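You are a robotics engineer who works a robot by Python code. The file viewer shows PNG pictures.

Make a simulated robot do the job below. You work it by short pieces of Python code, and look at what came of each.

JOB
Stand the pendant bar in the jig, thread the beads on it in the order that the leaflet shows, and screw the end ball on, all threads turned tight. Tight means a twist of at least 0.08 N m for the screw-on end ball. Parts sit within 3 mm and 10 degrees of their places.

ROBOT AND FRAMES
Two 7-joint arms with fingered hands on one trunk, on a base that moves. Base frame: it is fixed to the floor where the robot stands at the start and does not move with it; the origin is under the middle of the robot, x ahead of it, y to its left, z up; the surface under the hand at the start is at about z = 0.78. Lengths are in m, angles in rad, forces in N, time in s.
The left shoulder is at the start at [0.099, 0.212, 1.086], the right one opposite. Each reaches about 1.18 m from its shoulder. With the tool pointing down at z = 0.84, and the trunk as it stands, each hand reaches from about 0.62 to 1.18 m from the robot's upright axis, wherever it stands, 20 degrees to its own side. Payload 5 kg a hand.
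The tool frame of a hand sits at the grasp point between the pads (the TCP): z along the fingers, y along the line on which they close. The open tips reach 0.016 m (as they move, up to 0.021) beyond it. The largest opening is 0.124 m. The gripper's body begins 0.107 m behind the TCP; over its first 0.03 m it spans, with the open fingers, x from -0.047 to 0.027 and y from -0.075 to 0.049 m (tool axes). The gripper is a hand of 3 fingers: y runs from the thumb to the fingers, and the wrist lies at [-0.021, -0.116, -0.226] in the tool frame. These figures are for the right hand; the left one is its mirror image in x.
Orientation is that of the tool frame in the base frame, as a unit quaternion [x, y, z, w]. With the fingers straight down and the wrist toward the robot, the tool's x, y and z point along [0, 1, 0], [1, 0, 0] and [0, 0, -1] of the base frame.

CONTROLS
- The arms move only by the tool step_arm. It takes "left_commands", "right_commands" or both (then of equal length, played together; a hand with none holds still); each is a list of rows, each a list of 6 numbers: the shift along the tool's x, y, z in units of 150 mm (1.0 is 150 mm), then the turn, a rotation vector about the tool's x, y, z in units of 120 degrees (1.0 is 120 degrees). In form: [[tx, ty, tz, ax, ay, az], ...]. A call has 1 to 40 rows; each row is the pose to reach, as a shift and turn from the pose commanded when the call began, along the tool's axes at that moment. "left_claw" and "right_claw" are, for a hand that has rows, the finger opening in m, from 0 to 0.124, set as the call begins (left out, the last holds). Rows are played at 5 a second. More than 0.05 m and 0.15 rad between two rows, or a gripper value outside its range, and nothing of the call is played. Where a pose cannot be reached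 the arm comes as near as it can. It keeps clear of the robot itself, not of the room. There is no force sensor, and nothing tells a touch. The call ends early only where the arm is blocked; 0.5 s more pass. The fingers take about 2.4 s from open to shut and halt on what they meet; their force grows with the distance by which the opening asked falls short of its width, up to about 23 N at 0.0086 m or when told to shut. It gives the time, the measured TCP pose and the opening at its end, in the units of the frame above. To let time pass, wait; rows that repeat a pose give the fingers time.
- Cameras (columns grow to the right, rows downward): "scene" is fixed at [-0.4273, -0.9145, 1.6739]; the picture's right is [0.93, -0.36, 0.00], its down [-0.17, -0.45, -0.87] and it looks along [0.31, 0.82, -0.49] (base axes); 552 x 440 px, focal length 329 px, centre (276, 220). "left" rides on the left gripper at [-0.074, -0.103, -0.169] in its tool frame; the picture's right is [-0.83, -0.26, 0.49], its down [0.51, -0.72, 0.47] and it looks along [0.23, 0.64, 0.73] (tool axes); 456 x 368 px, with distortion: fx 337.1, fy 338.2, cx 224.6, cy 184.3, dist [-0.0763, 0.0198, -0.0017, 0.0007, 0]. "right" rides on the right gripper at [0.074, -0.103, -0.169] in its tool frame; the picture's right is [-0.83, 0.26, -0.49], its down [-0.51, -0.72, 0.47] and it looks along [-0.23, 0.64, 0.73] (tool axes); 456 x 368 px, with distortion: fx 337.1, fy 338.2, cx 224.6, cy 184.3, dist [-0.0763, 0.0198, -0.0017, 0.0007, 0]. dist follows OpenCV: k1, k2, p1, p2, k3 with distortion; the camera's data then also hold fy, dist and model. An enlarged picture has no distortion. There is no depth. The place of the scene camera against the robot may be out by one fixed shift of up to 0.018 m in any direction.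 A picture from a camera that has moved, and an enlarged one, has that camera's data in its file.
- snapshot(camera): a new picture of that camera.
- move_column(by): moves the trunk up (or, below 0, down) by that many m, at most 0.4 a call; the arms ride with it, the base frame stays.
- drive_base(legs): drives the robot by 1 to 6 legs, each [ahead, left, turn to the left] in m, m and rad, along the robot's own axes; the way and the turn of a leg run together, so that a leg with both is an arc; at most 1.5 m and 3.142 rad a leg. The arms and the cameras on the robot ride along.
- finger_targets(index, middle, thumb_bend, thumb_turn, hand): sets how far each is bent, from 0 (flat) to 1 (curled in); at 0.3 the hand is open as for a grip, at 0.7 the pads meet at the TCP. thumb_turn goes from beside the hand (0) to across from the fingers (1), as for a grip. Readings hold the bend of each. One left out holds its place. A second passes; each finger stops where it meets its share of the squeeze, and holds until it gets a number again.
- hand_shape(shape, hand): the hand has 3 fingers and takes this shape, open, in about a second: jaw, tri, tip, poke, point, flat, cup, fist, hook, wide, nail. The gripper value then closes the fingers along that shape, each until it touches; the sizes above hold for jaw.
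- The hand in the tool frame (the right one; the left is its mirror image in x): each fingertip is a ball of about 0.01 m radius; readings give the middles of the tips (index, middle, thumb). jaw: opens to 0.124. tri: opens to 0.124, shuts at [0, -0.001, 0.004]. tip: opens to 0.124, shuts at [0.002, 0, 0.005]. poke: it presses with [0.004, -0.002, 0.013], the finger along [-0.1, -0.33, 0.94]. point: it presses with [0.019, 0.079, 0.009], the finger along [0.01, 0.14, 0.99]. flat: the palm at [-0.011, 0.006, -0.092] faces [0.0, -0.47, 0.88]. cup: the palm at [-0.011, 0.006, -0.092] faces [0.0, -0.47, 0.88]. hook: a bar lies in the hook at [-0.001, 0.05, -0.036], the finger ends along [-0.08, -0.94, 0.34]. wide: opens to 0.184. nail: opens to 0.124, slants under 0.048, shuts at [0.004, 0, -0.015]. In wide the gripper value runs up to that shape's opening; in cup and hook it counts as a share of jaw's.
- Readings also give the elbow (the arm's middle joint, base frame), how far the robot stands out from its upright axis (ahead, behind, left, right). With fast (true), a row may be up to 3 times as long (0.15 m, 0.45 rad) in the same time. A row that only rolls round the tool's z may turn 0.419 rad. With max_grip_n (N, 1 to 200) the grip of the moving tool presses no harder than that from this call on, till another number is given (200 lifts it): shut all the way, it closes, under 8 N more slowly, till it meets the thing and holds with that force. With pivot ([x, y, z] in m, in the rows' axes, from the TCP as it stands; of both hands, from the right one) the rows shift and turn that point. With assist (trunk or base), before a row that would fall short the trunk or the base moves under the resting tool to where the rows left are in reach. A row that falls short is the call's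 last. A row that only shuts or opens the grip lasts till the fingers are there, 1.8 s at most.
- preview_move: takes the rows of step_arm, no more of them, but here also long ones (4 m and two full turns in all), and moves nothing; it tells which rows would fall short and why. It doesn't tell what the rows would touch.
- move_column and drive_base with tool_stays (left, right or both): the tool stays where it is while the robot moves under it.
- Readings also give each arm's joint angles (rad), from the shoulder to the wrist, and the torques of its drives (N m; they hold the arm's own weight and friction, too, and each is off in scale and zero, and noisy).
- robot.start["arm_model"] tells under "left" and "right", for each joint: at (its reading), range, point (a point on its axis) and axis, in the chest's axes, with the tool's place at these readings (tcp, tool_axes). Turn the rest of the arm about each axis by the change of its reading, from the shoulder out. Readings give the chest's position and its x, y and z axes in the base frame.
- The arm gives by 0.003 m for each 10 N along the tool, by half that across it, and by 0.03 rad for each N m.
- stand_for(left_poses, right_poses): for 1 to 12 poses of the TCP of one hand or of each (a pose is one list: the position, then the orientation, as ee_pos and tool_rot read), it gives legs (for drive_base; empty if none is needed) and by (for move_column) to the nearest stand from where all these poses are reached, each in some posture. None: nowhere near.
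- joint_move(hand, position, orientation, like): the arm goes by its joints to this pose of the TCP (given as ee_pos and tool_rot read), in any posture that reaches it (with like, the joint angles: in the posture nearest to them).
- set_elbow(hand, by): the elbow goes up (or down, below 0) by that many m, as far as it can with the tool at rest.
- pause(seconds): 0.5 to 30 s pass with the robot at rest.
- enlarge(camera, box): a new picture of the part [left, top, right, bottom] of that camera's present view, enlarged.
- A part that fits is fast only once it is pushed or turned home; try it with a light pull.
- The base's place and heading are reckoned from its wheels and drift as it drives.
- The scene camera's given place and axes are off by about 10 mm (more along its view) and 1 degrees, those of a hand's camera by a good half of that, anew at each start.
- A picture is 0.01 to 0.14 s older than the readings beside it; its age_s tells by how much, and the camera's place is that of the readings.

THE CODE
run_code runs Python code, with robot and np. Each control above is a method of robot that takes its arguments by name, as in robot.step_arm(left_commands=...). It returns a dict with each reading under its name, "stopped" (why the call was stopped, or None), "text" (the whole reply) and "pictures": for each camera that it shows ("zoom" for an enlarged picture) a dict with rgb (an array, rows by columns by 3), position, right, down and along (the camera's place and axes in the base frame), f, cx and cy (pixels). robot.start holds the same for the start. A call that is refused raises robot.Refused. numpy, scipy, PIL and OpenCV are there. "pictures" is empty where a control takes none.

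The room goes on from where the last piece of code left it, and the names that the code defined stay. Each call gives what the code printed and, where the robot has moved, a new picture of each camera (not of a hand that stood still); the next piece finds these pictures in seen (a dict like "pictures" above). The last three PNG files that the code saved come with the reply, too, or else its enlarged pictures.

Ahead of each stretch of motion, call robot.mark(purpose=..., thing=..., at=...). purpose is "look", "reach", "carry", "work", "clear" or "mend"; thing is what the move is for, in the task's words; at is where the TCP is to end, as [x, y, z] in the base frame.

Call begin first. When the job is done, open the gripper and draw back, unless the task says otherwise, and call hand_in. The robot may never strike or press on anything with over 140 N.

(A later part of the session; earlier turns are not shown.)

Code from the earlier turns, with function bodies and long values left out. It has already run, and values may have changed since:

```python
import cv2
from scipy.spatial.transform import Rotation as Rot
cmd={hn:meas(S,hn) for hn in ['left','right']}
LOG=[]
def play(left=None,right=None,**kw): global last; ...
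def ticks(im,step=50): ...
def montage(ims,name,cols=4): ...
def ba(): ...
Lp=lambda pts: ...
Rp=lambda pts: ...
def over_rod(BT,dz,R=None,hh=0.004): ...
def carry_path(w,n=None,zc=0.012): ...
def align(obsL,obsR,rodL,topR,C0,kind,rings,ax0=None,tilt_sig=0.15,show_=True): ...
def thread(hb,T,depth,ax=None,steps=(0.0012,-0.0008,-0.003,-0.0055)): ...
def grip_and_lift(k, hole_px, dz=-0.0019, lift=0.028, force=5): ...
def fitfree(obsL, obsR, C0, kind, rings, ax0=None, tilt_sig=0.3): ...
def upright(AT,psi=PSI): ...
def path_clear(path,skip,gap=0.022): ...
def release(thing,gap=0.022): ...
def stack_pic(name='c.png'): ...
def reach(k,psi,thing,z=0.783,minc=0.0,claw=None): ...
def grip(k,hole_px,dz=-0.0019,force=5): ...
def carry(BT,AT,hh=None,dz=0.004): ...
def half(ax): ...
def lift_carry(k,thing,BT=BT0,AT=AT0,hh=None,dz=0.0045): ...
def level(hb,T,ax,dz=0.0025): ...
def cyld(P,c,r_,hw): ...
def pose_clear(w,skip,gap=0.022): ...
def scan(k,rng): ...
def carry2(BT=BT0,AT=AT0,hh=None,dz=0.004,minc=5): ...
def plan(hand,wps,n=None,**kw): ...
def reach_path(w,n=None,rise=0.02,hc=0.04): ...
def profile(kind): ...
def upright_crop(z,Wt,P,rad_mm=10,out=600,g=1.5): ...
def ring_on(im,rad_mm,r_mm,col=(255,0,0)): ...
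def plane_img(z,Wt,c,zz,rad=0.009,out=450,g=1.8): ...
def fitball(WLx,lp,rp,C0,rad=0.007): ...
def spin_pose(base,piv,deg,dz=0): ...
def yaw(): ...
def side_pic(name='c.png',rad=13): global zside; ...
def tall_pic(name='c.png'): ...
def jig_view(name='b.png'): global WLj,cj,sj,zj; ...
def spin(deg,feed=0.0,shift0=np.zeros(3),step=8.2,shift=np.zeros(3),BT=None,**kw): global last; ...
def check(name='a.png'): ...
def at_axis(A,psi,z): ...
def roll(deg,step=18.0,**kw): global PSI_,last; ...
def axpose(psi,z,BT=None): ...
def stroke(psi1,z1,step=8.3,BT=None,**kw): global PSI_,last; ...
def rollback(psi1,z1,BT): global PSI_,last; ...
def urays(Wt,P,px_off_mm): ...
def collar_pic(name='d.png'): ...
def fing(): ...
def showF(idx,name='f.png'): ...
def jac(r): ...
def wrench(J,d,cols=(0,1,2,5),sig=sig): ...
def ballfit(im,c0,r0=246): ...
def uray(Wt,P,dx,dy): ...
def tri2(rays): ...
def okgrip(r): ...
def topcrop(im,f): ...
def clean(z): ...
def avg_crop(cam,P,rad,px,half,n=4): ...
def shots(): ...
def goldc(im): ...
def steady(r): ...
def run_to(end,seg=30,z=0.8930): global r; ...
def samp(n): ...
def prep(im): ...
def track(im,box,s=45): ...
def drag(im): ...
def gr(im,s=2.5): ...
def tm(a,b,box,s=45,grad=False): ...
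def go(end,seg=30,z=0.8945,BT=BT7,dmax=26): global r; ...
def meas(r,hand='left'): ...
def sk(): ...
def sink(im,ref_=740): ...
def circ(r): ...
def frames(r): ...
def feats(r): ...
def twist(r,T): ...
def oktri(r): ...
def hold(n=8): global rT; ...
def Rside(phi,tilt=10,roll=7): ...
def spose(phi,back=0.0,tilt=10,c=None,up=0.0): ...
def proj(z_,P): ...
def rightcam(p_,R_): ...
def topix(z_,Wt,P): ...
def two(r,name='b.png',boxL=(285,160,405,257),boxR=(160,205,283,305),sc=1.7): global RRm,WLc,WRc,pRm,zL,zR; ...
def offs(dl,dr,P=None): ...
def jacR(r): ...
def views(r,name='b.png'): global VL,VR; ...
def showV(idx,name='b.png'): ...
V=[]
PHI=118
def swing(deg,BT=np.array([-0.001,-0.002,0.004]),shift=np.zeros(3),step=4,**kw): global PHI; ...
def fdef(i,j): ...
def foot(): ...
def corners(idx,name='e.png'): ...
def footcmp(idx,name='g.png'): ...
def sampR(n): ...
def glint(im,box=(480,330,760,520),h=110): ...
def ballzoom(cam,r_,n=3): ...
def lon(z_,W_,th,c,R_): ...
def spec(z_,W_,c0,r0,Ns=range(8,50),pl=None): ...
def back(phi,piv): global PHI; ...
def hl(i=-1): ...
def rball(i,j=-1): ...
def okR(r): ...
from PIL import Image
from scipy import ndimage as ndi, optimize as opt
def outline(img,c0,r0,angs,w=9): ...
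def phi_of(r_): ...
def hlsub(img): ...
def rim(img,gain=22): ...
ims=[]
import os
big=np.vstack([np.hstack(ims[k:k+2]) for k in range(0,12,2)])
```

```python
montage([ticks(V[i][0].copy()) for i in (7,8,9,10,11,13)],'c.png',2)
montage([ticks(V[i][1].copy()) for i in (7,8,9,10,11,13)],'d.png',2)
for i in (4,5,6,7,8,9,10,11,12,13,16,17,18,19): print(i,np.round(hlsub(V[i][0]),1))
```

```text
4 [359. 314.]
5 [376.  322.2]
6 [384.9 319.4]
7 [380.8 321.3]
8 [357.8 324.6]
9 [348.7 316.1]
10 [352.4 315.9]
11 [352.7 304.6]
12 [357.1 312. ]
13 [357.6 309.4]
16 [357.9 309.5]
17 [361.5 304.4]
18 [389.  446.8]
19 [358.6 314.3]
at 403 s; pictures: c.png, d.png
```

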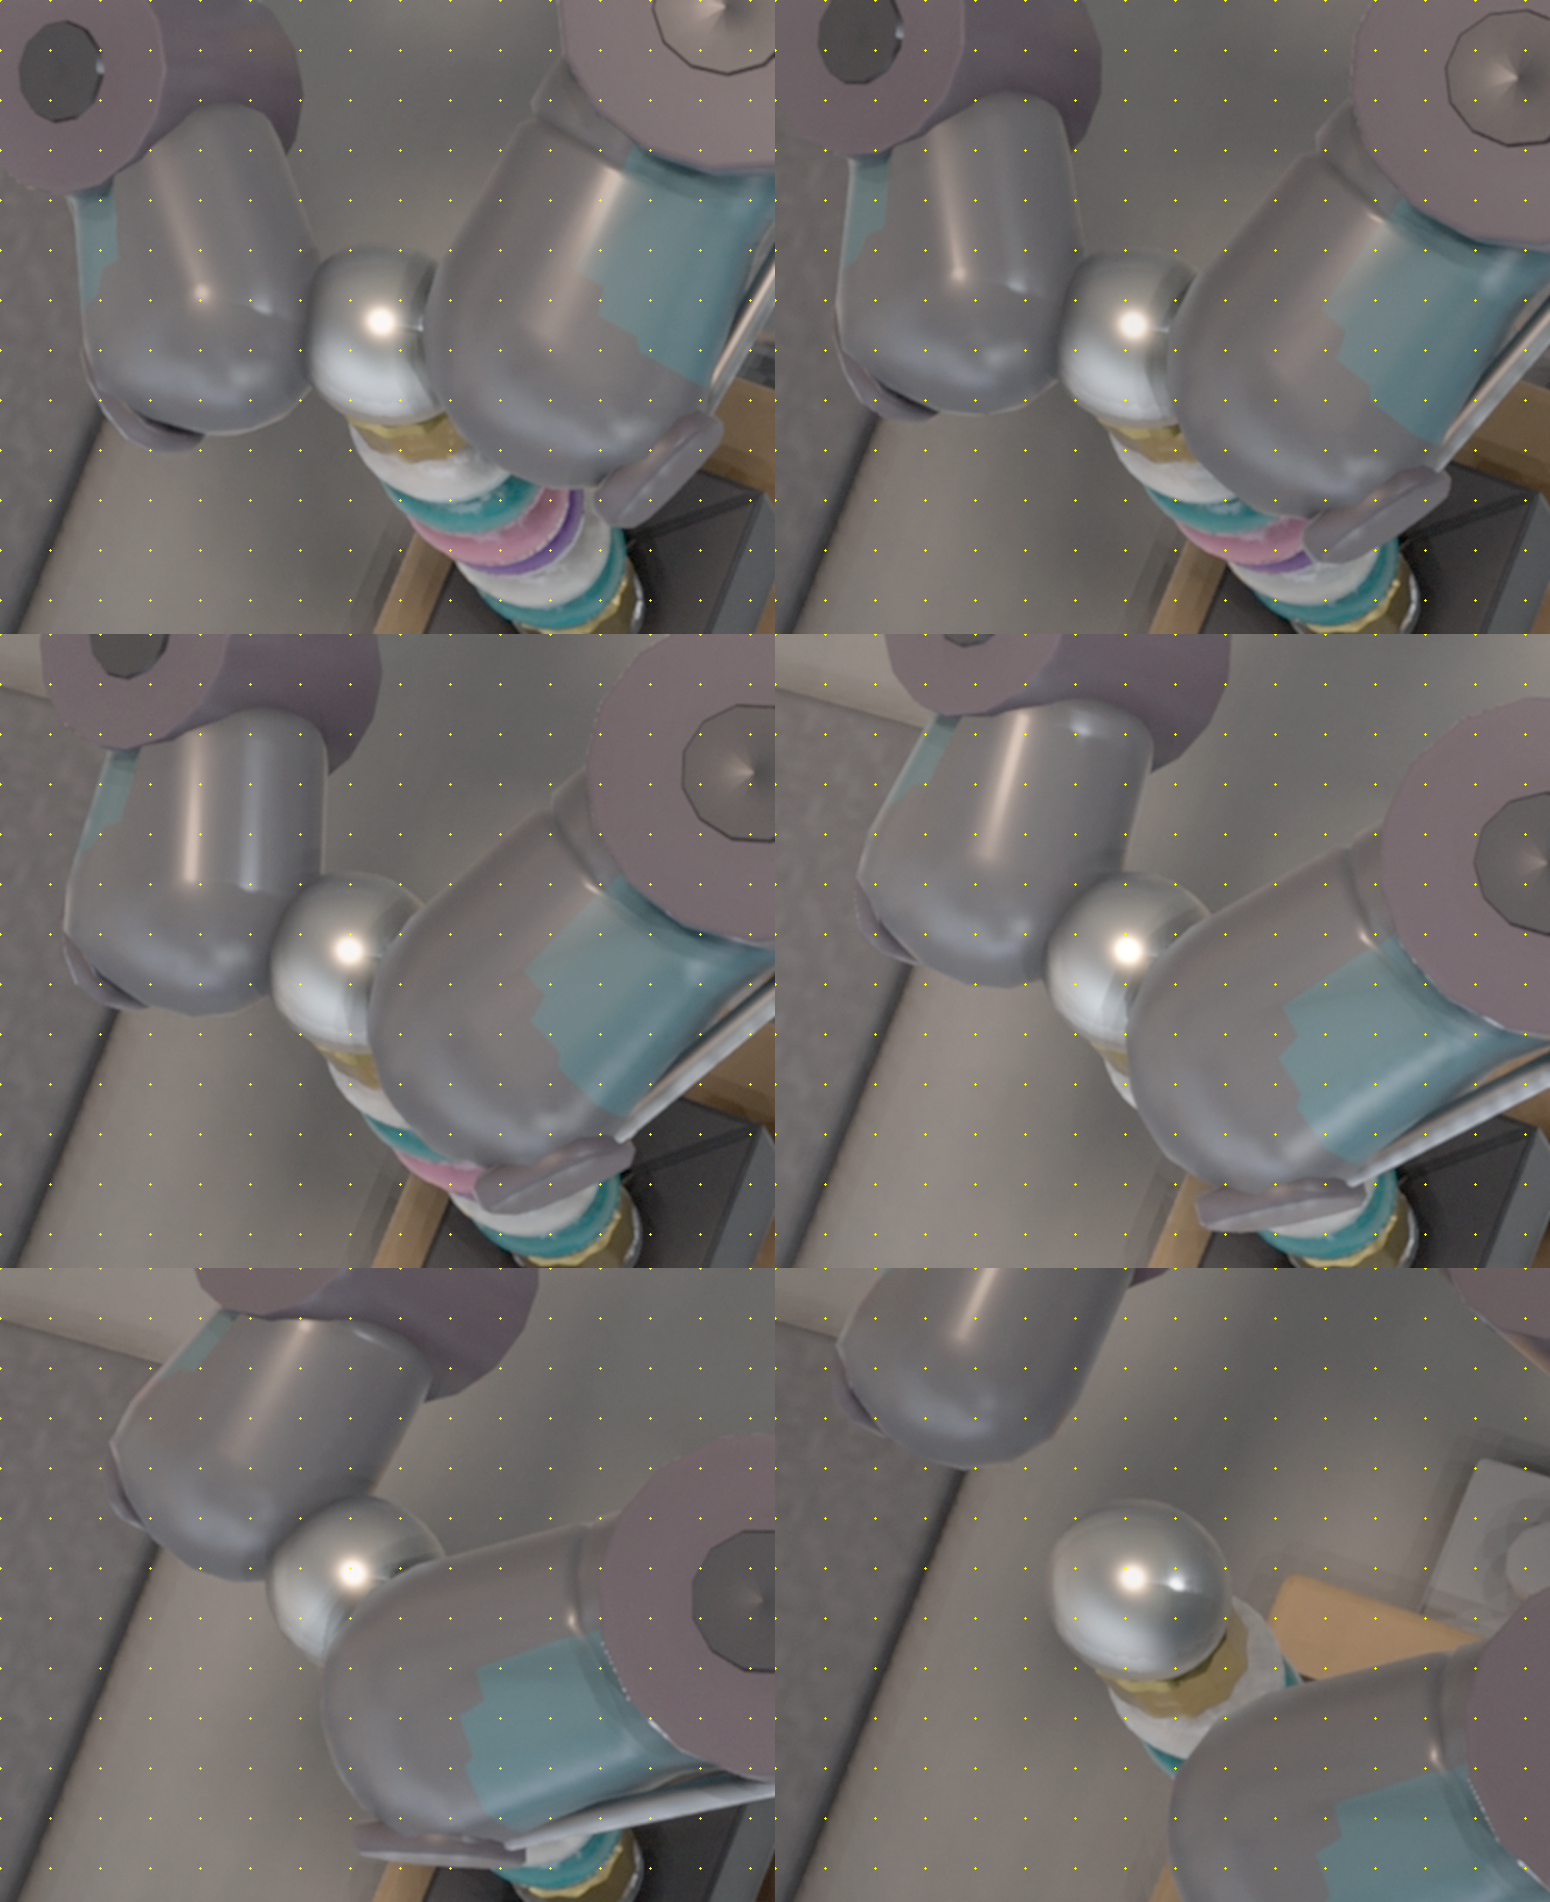

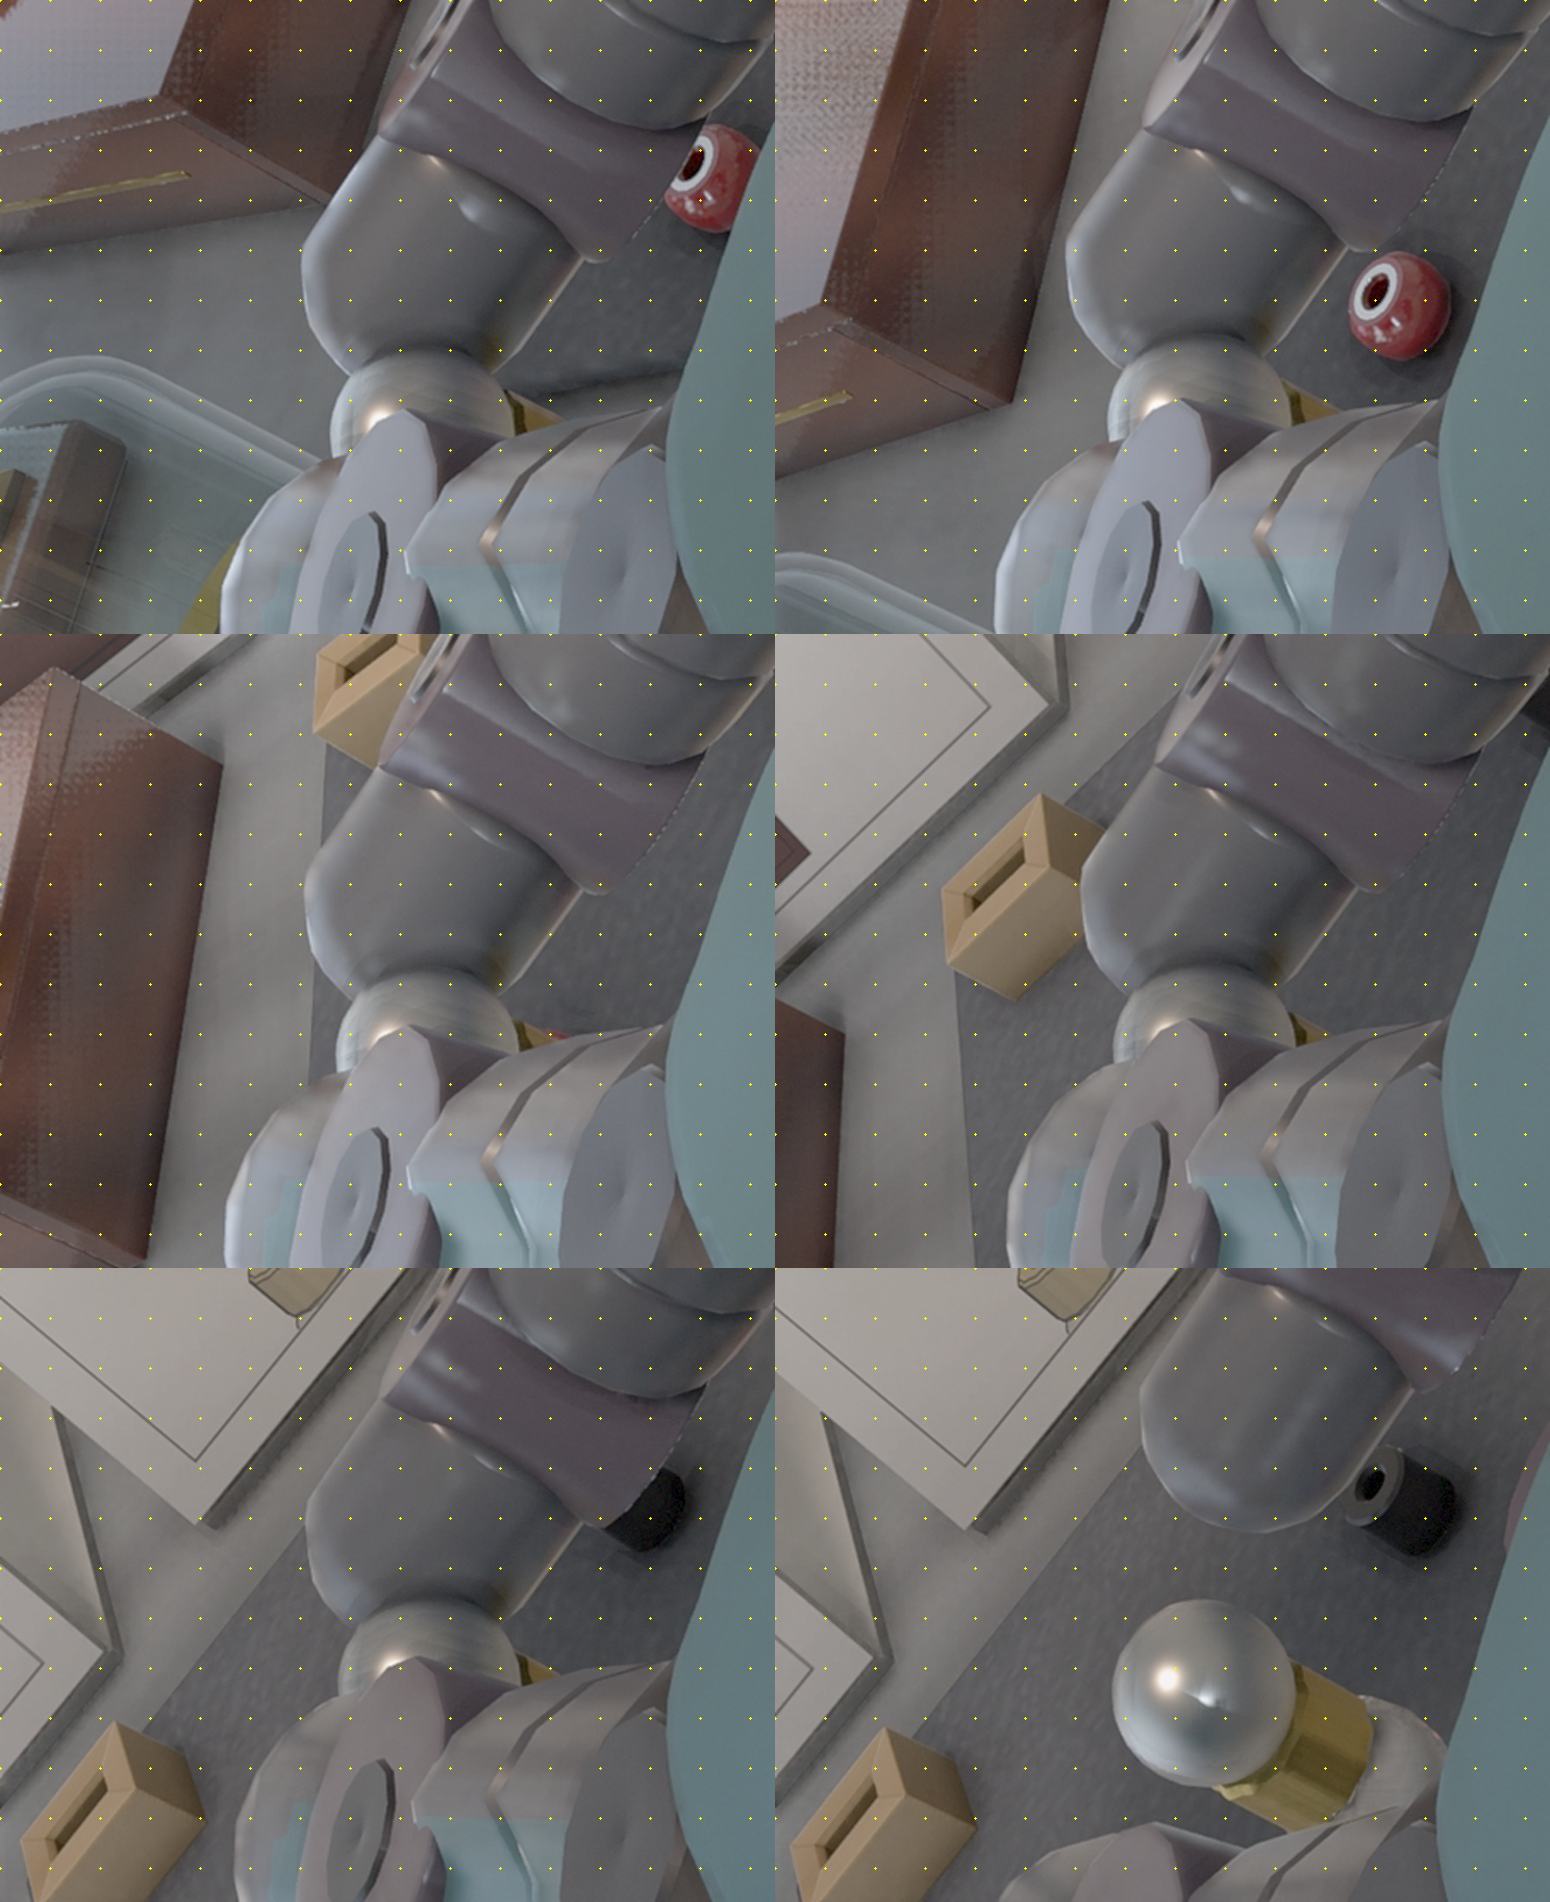

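View /workdir/runs/start0/c.png

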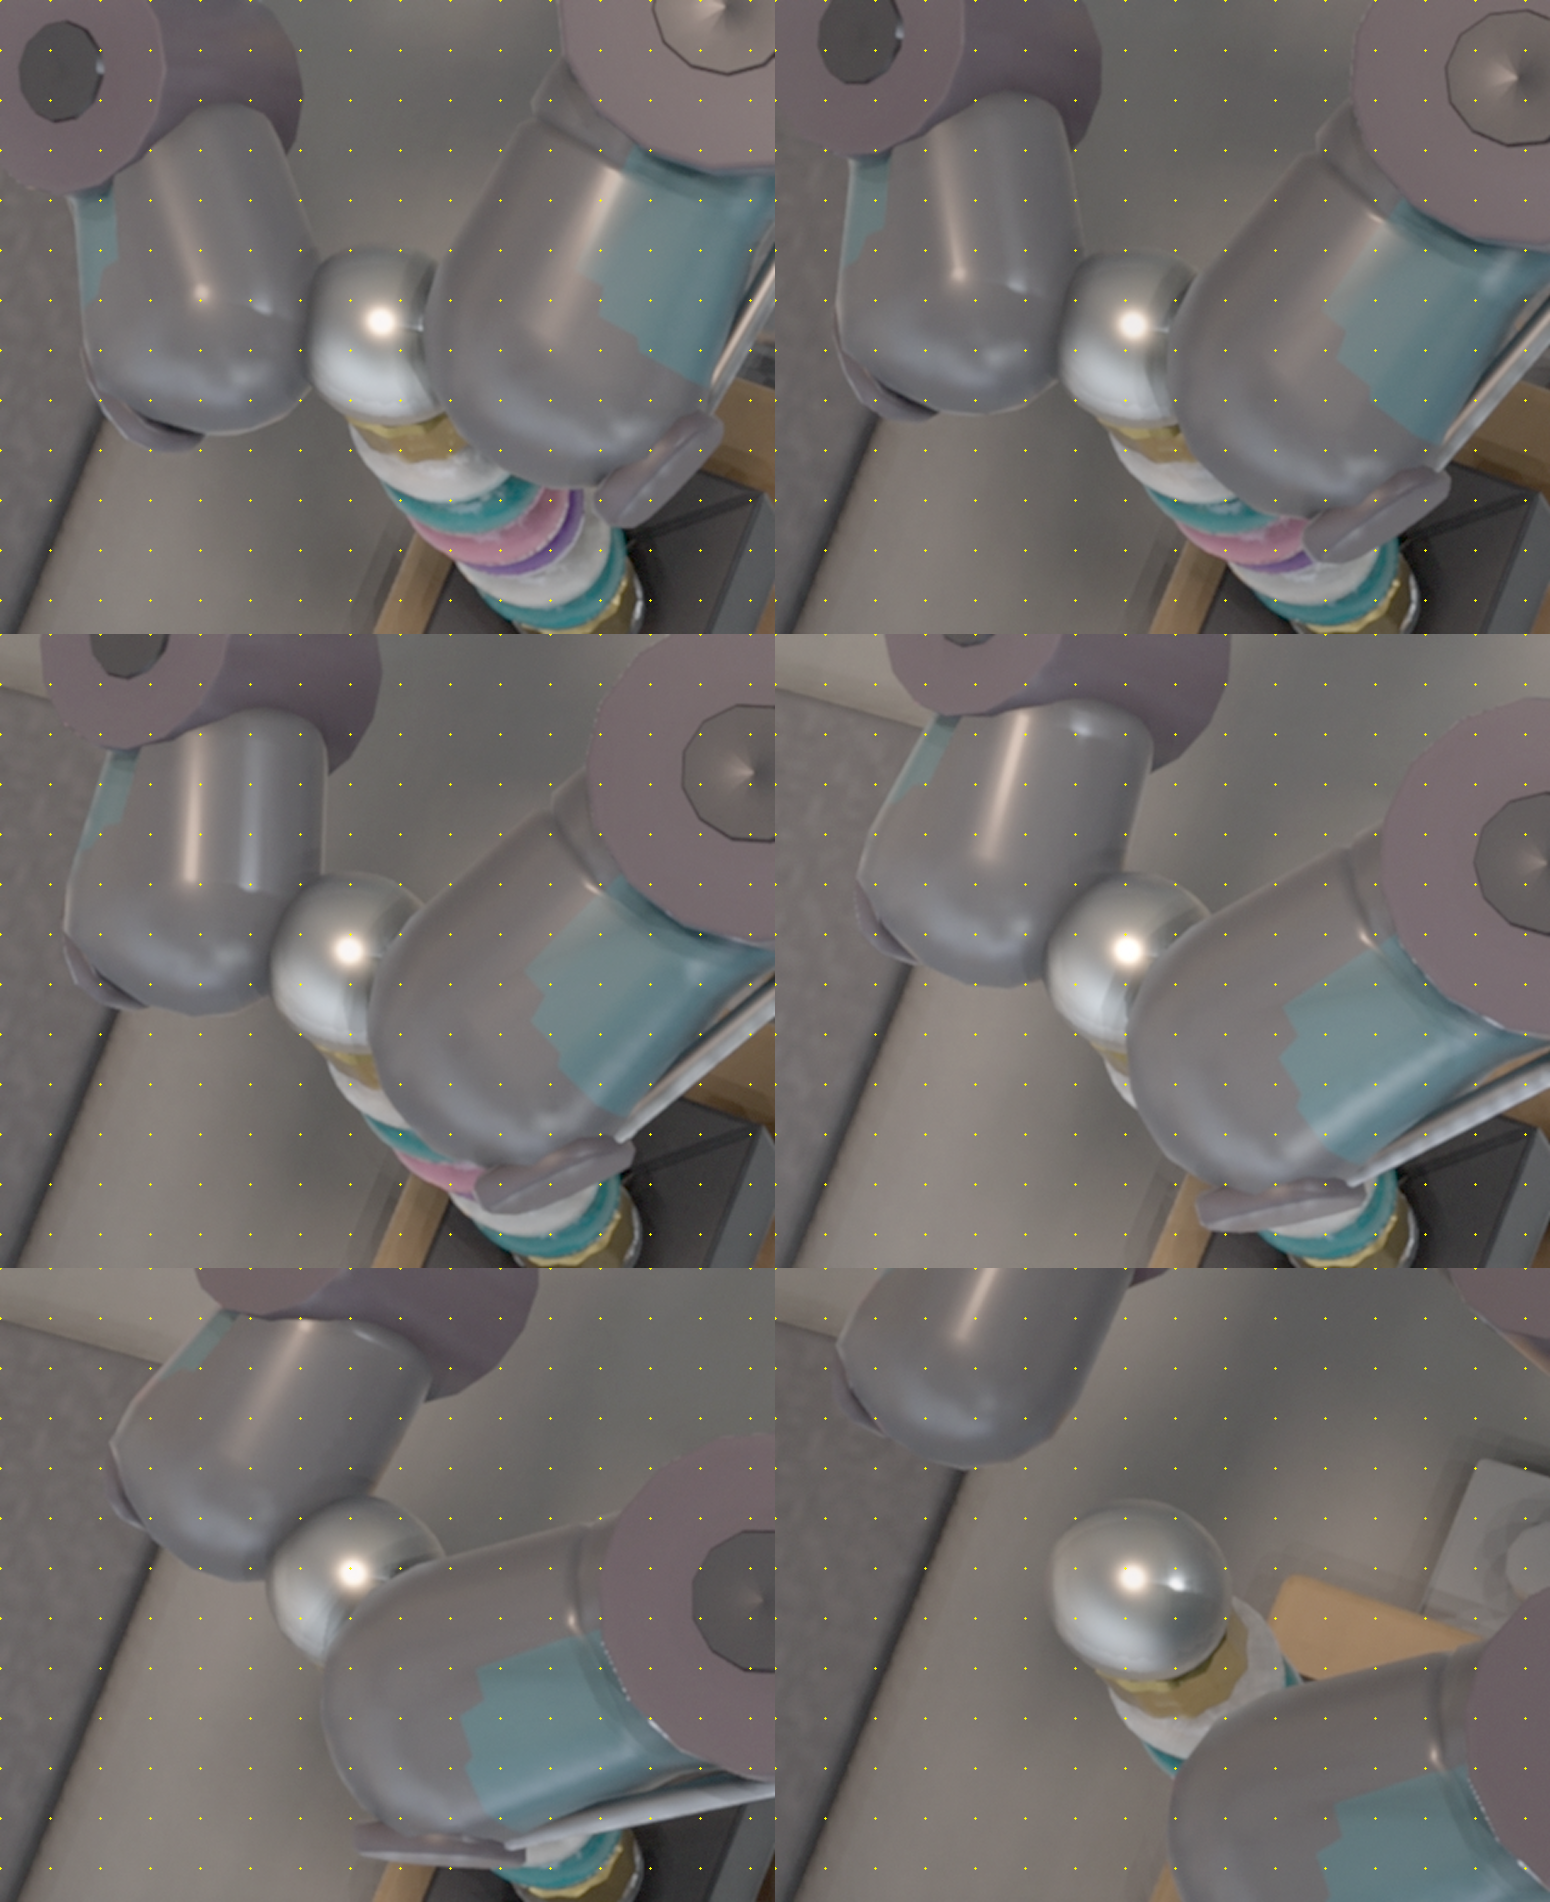

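View /workdir/runs/start0/d.png

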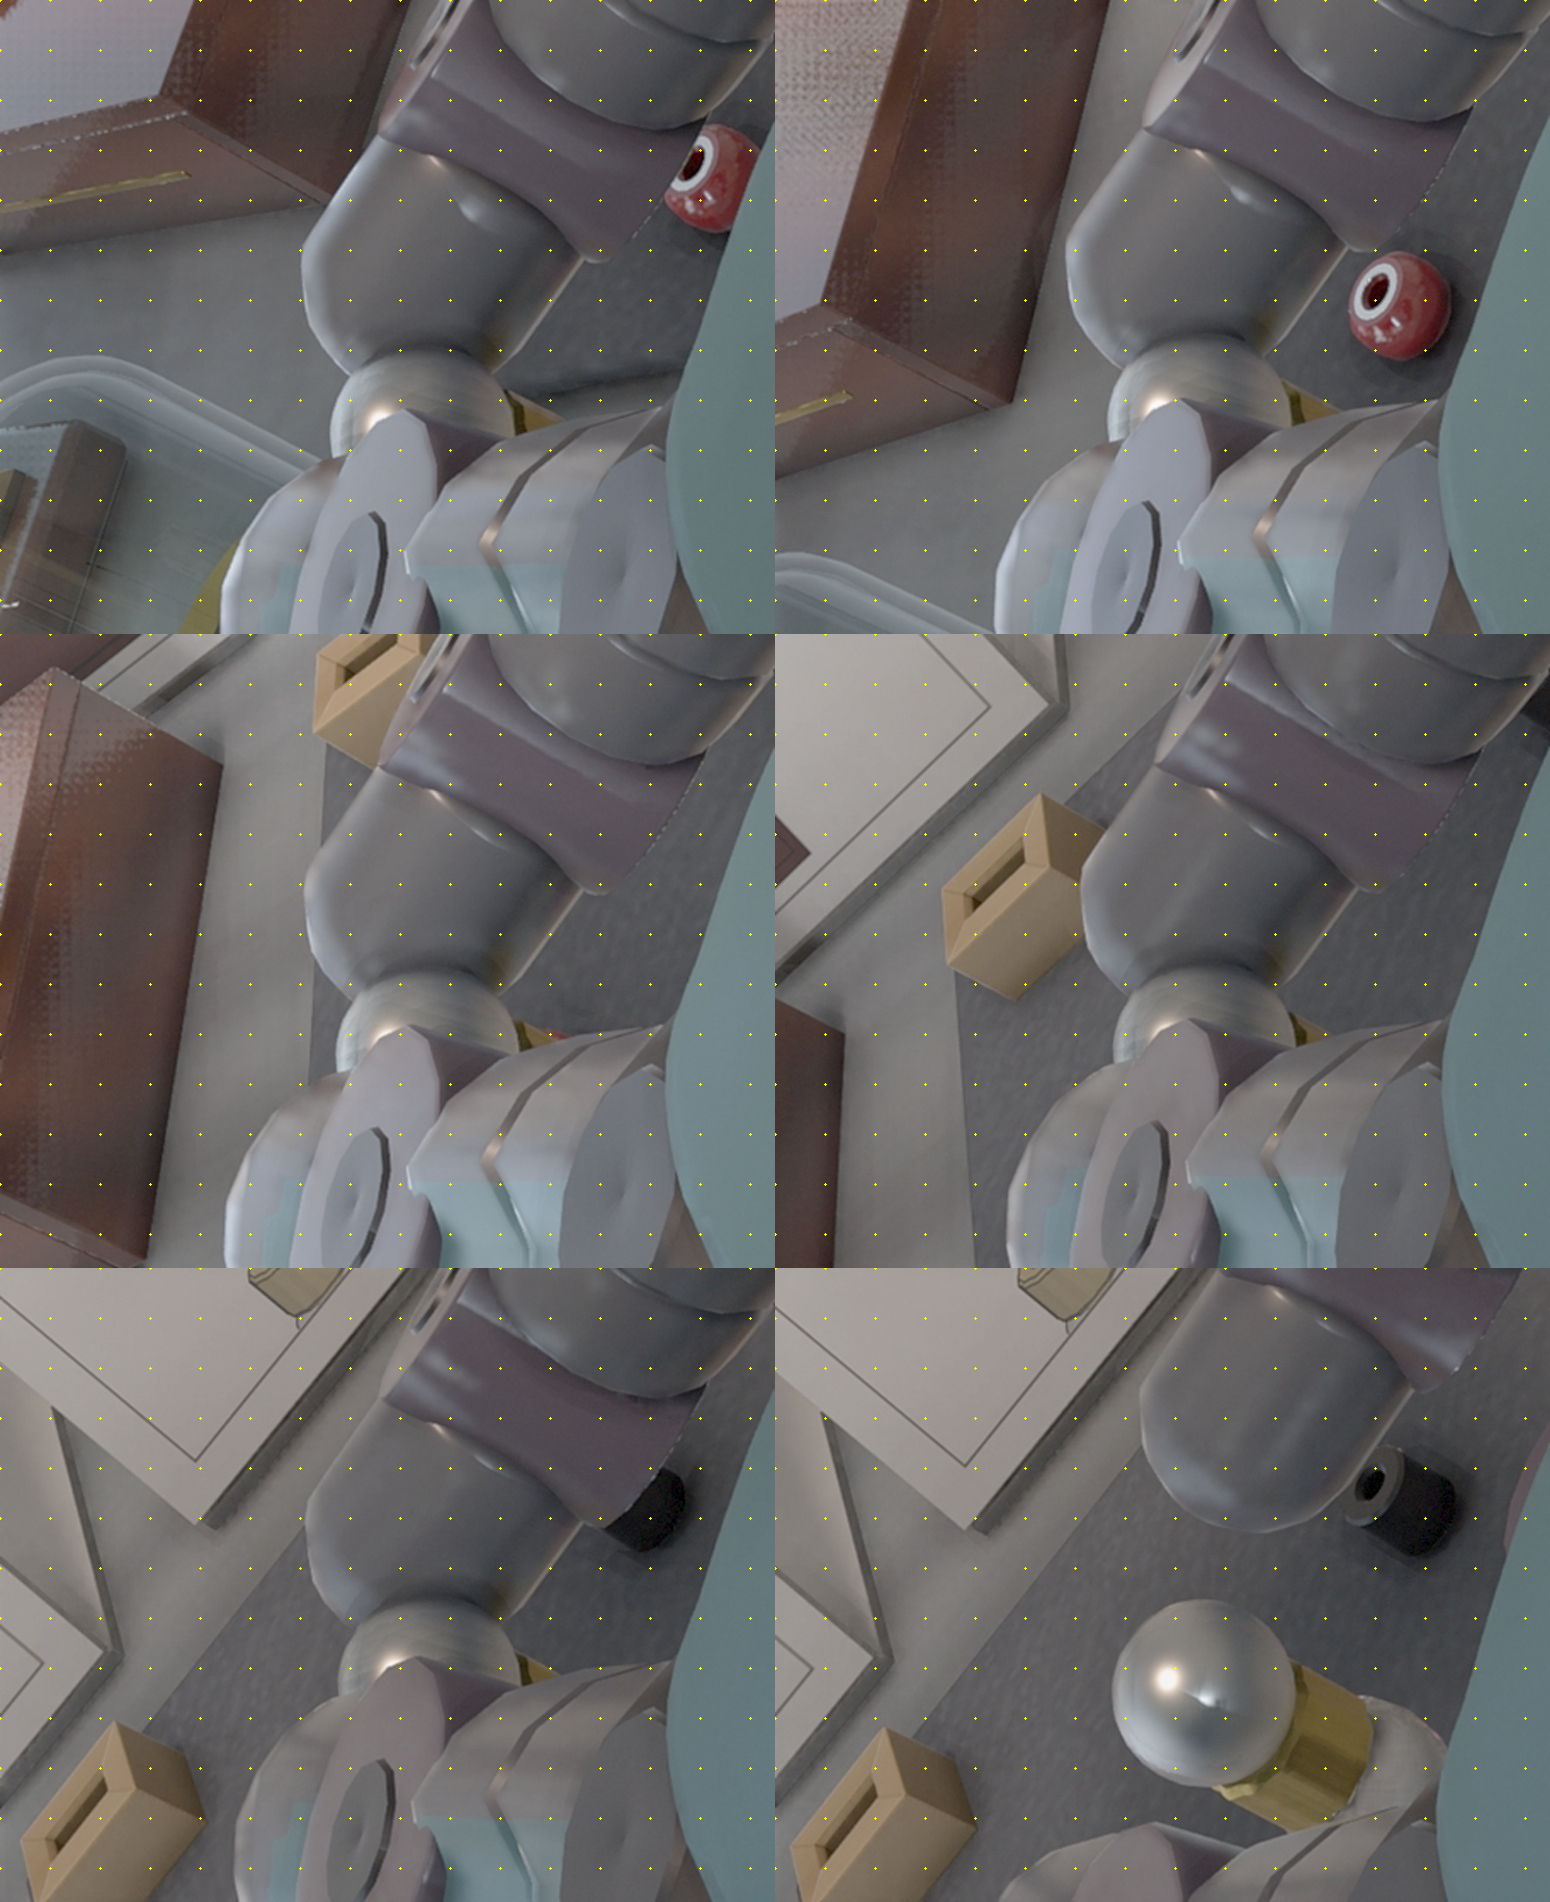

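```python
def hp_crop(img,box,sc=4,gain=30,s1=0.9,s2=3.5):
    g_=img.astype(np.float32).mean(2); hp=ndi.gaussian_filter(g_,s1)-ndi.gaussian_filter(g_,s2)
    x0,y0,x1,y1=box
    s_=cv2.resize(hp[y0:y1,x0:x1],None,fx=sc,fy=sc,interpolation=cv2.INTER_CUBIC)
    return np.dstack([np.clip(128+s_*gain,0,255).astype(np.uint8)]*3)
ims=[]
for i in (5,7,8,9,10,11):
    im_=hp_crop(V[i][1],(320,320,530,460),sc=3.7).copy(); cv2.putText(im_,str(i),(5,30),0,1,(255,0,0),2); ims.append(im_)
montage(ims,'e.png',2)
ims=[]
for i in (7,8,9,10,11,12):
    c_=hlsub(V[i][0]).astype(int)
    im_=hp_crop(V[i][0],(c_[0]-100,c_[1]-85,c_[0]+95,c_[1]+115),sc=3.3).copy(); cv2.putText(im_,str(i),(5,30),0,1,(255,0,0),2); ims.append(im_)
montage(ims,'f.png',3)
```

```text
at 403 s; pictures: e.png, f.png
```

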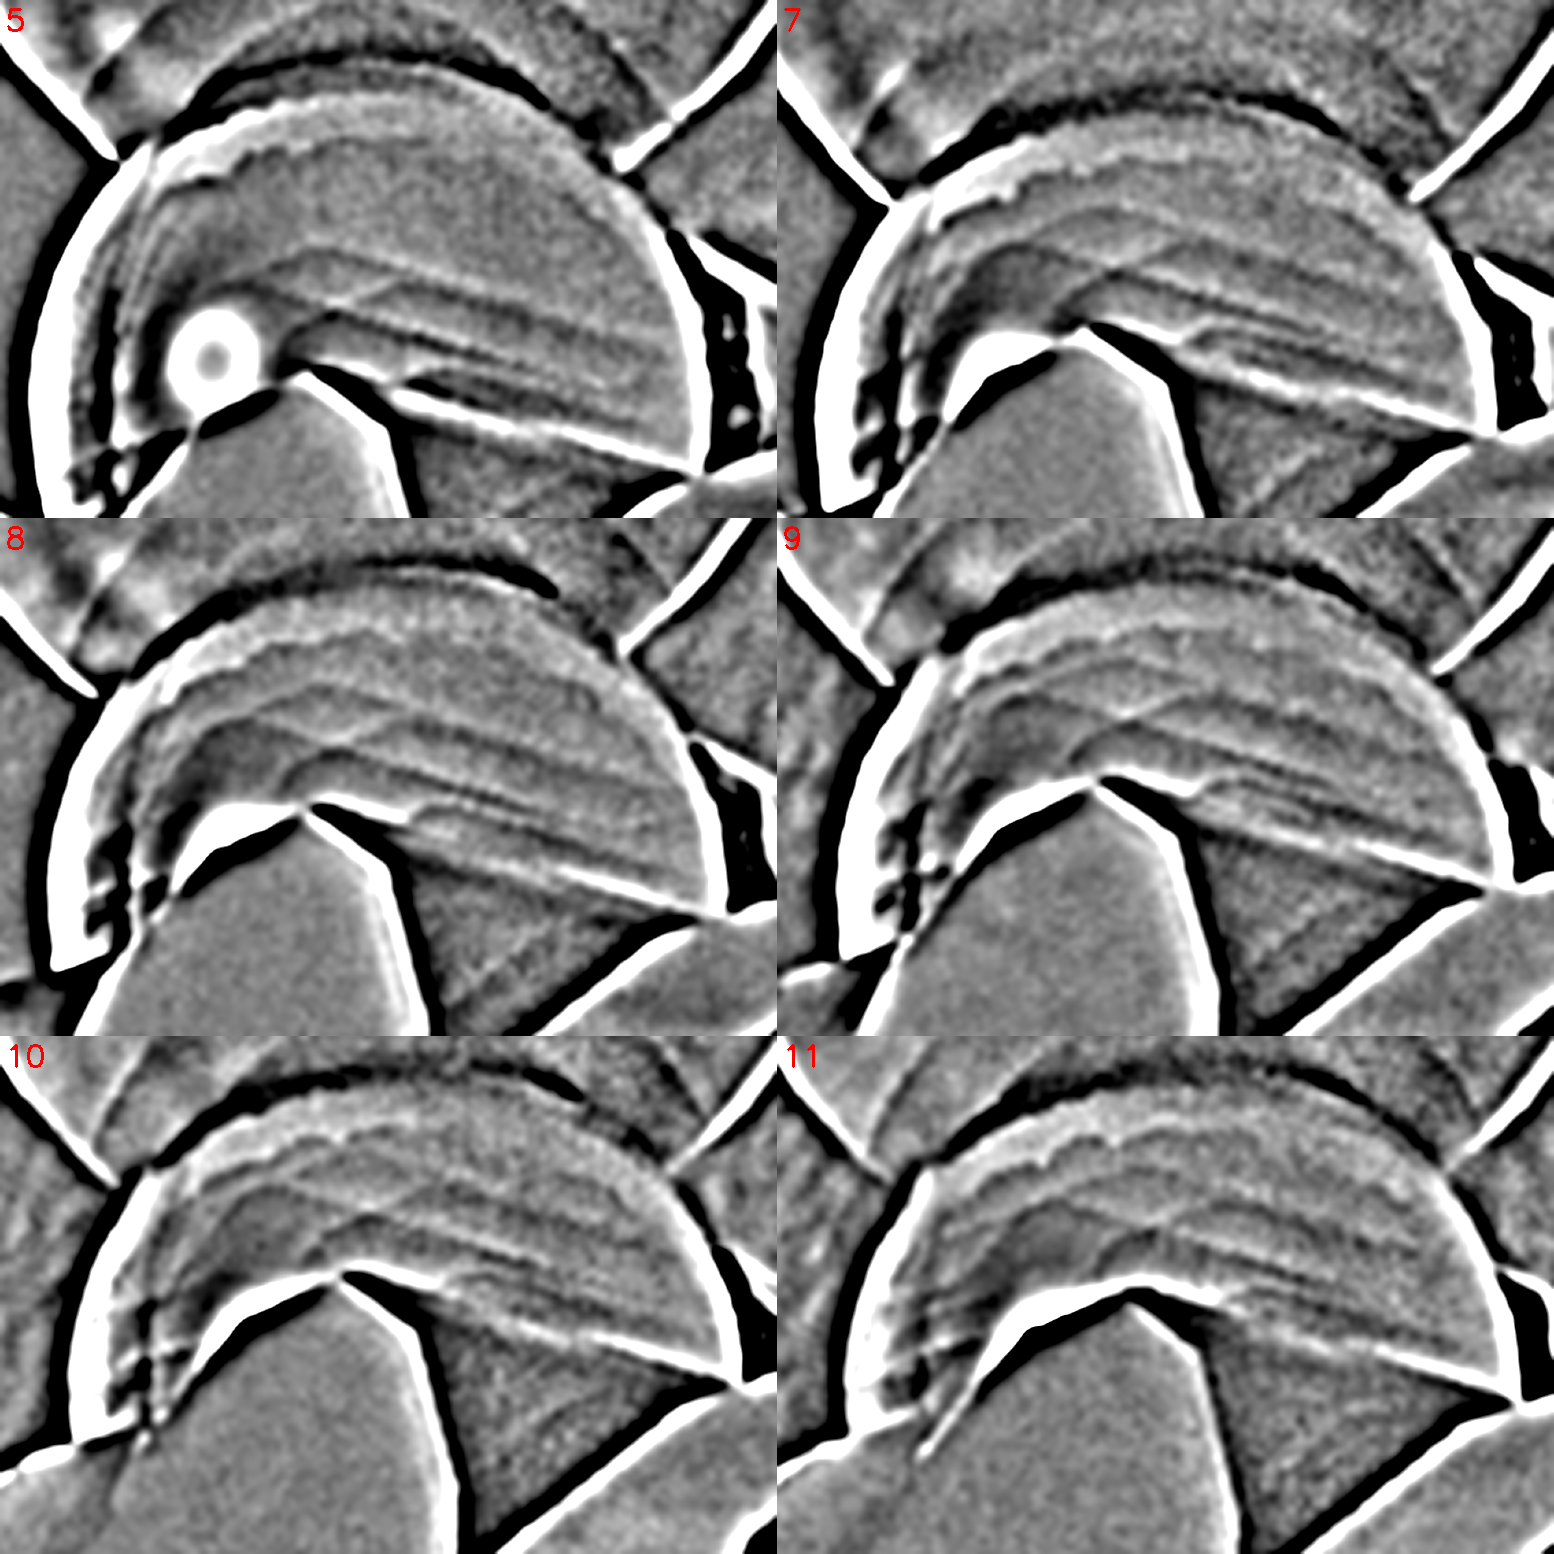

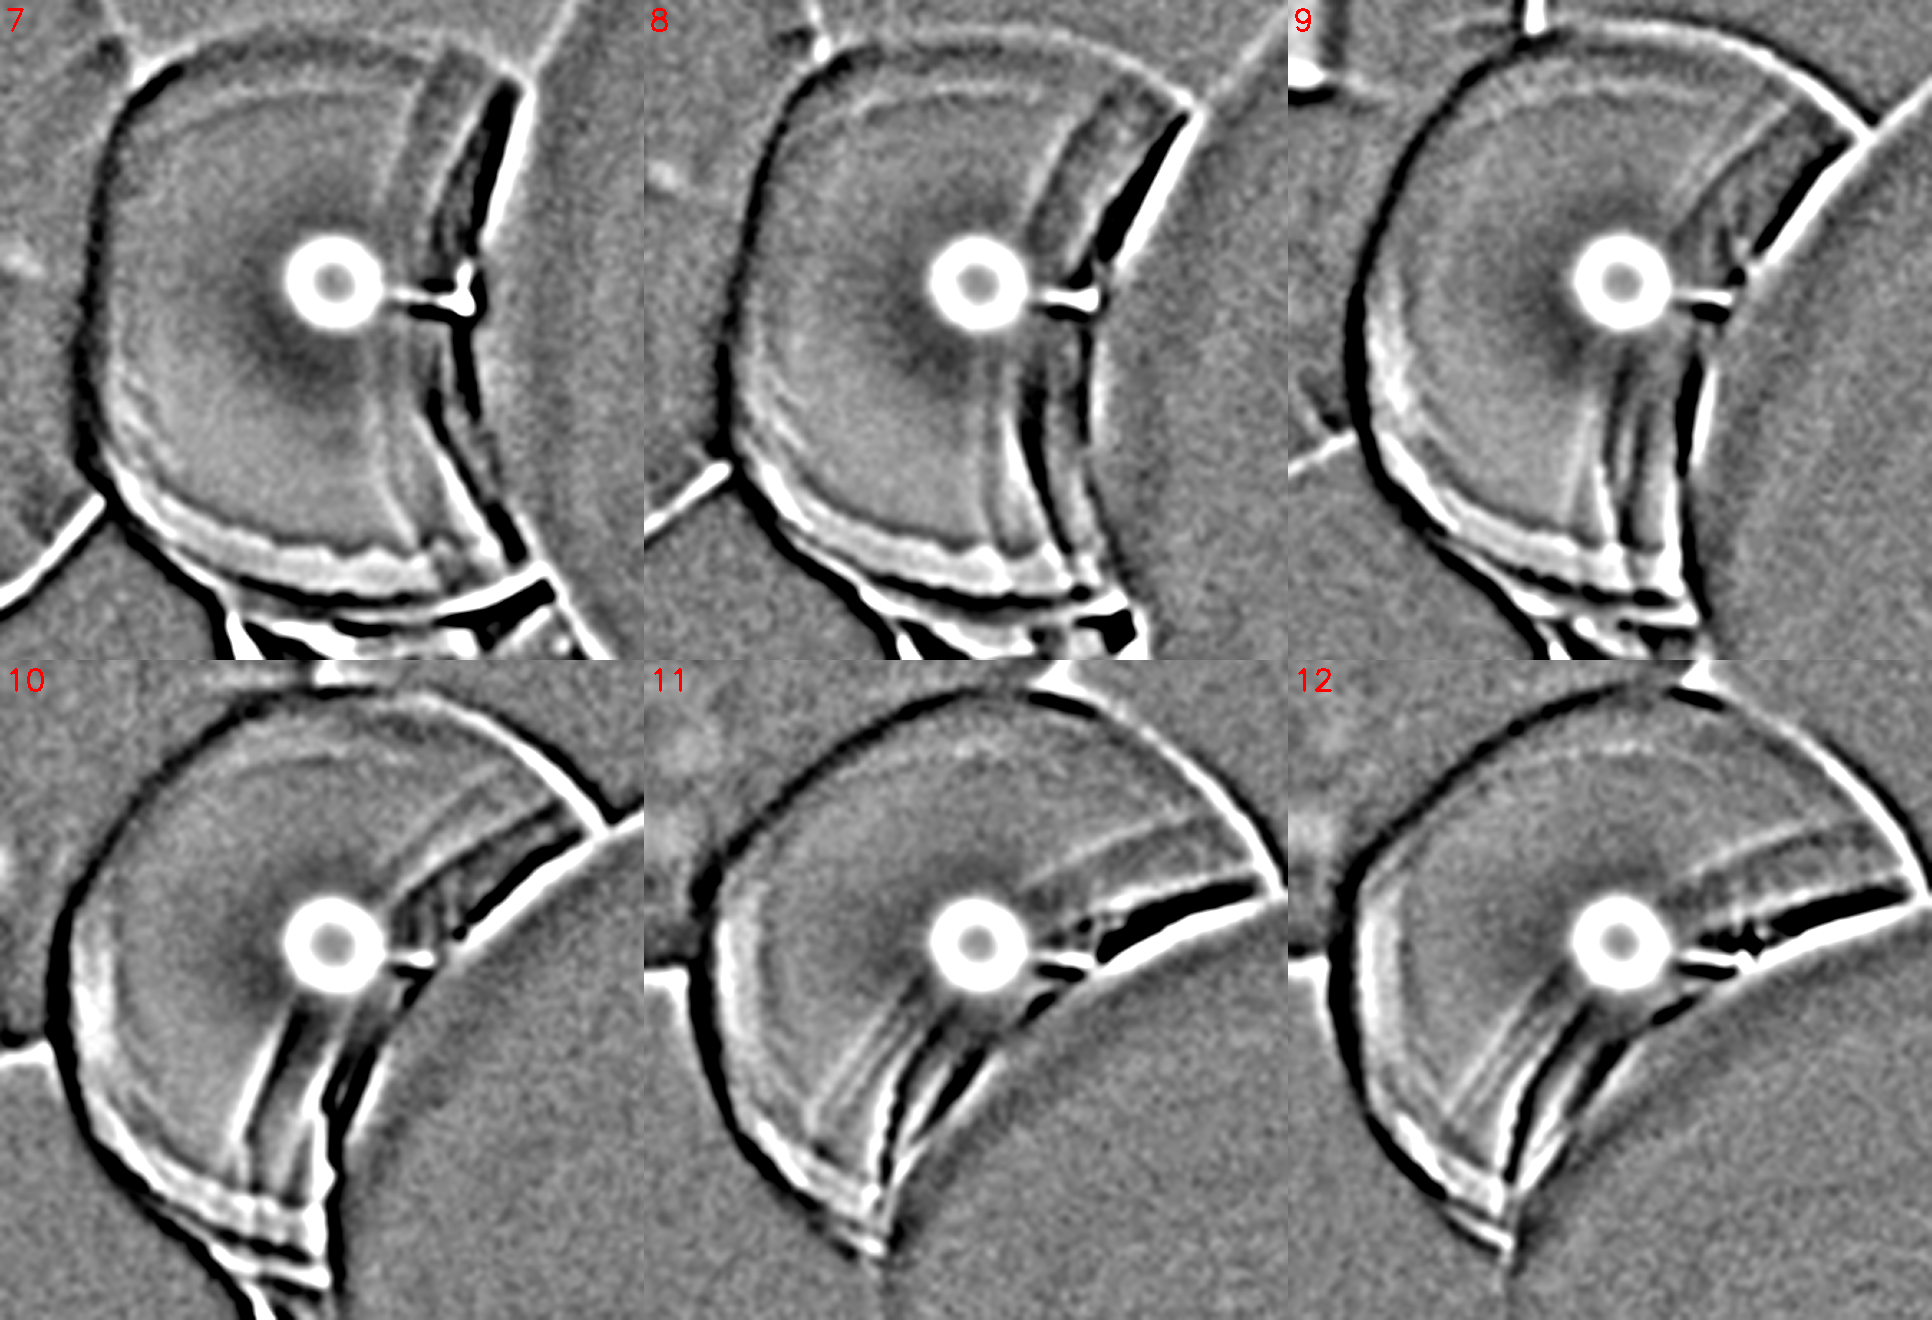

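```python
p_,R_=cmd['right']; hz=np.array([np.cos(np.radians(PHI)),np.sin(np.radians(PHI)),0])
tgt=p_+[0,0,0.0016]-0.0003*hz
robot.mark(purpose='reach',thing='screw-on end ball',at=[float(x) for x in tgt])
r=play(right=[(tgt,R_)])
views(r)
print('ball vs held grip (px)',rball(4),' vs last',rball(19), 'hl',hlsub(V[-1][0]))
showV([4,-1],'b.png')
```

```text
t 403.8 stopped None right pos [0.6188 0.0026 0.8867] err mm [-0.1 -3.  -0.7] rot err deg [-0.03  0.08 -0.09] gap 0.0297 elbow [0.3465, -0.5332, 0.8157]
   q [1.321, 0.789, -0.74, 1.932, -1.058, 0.906, -2.587] tips [[0.0015, 0.0239, 0.0052], [-0.0127, -0.0039, -0.0564], [-0.0001, -0.0258, 0.0038]]
ball vs held grip (px) [-1.2 -1.1  1. ]  vs last [11.3  6.6  1. ] hl [359.0956 314.3351]
at 404 s; pictures: scene, b.png
```

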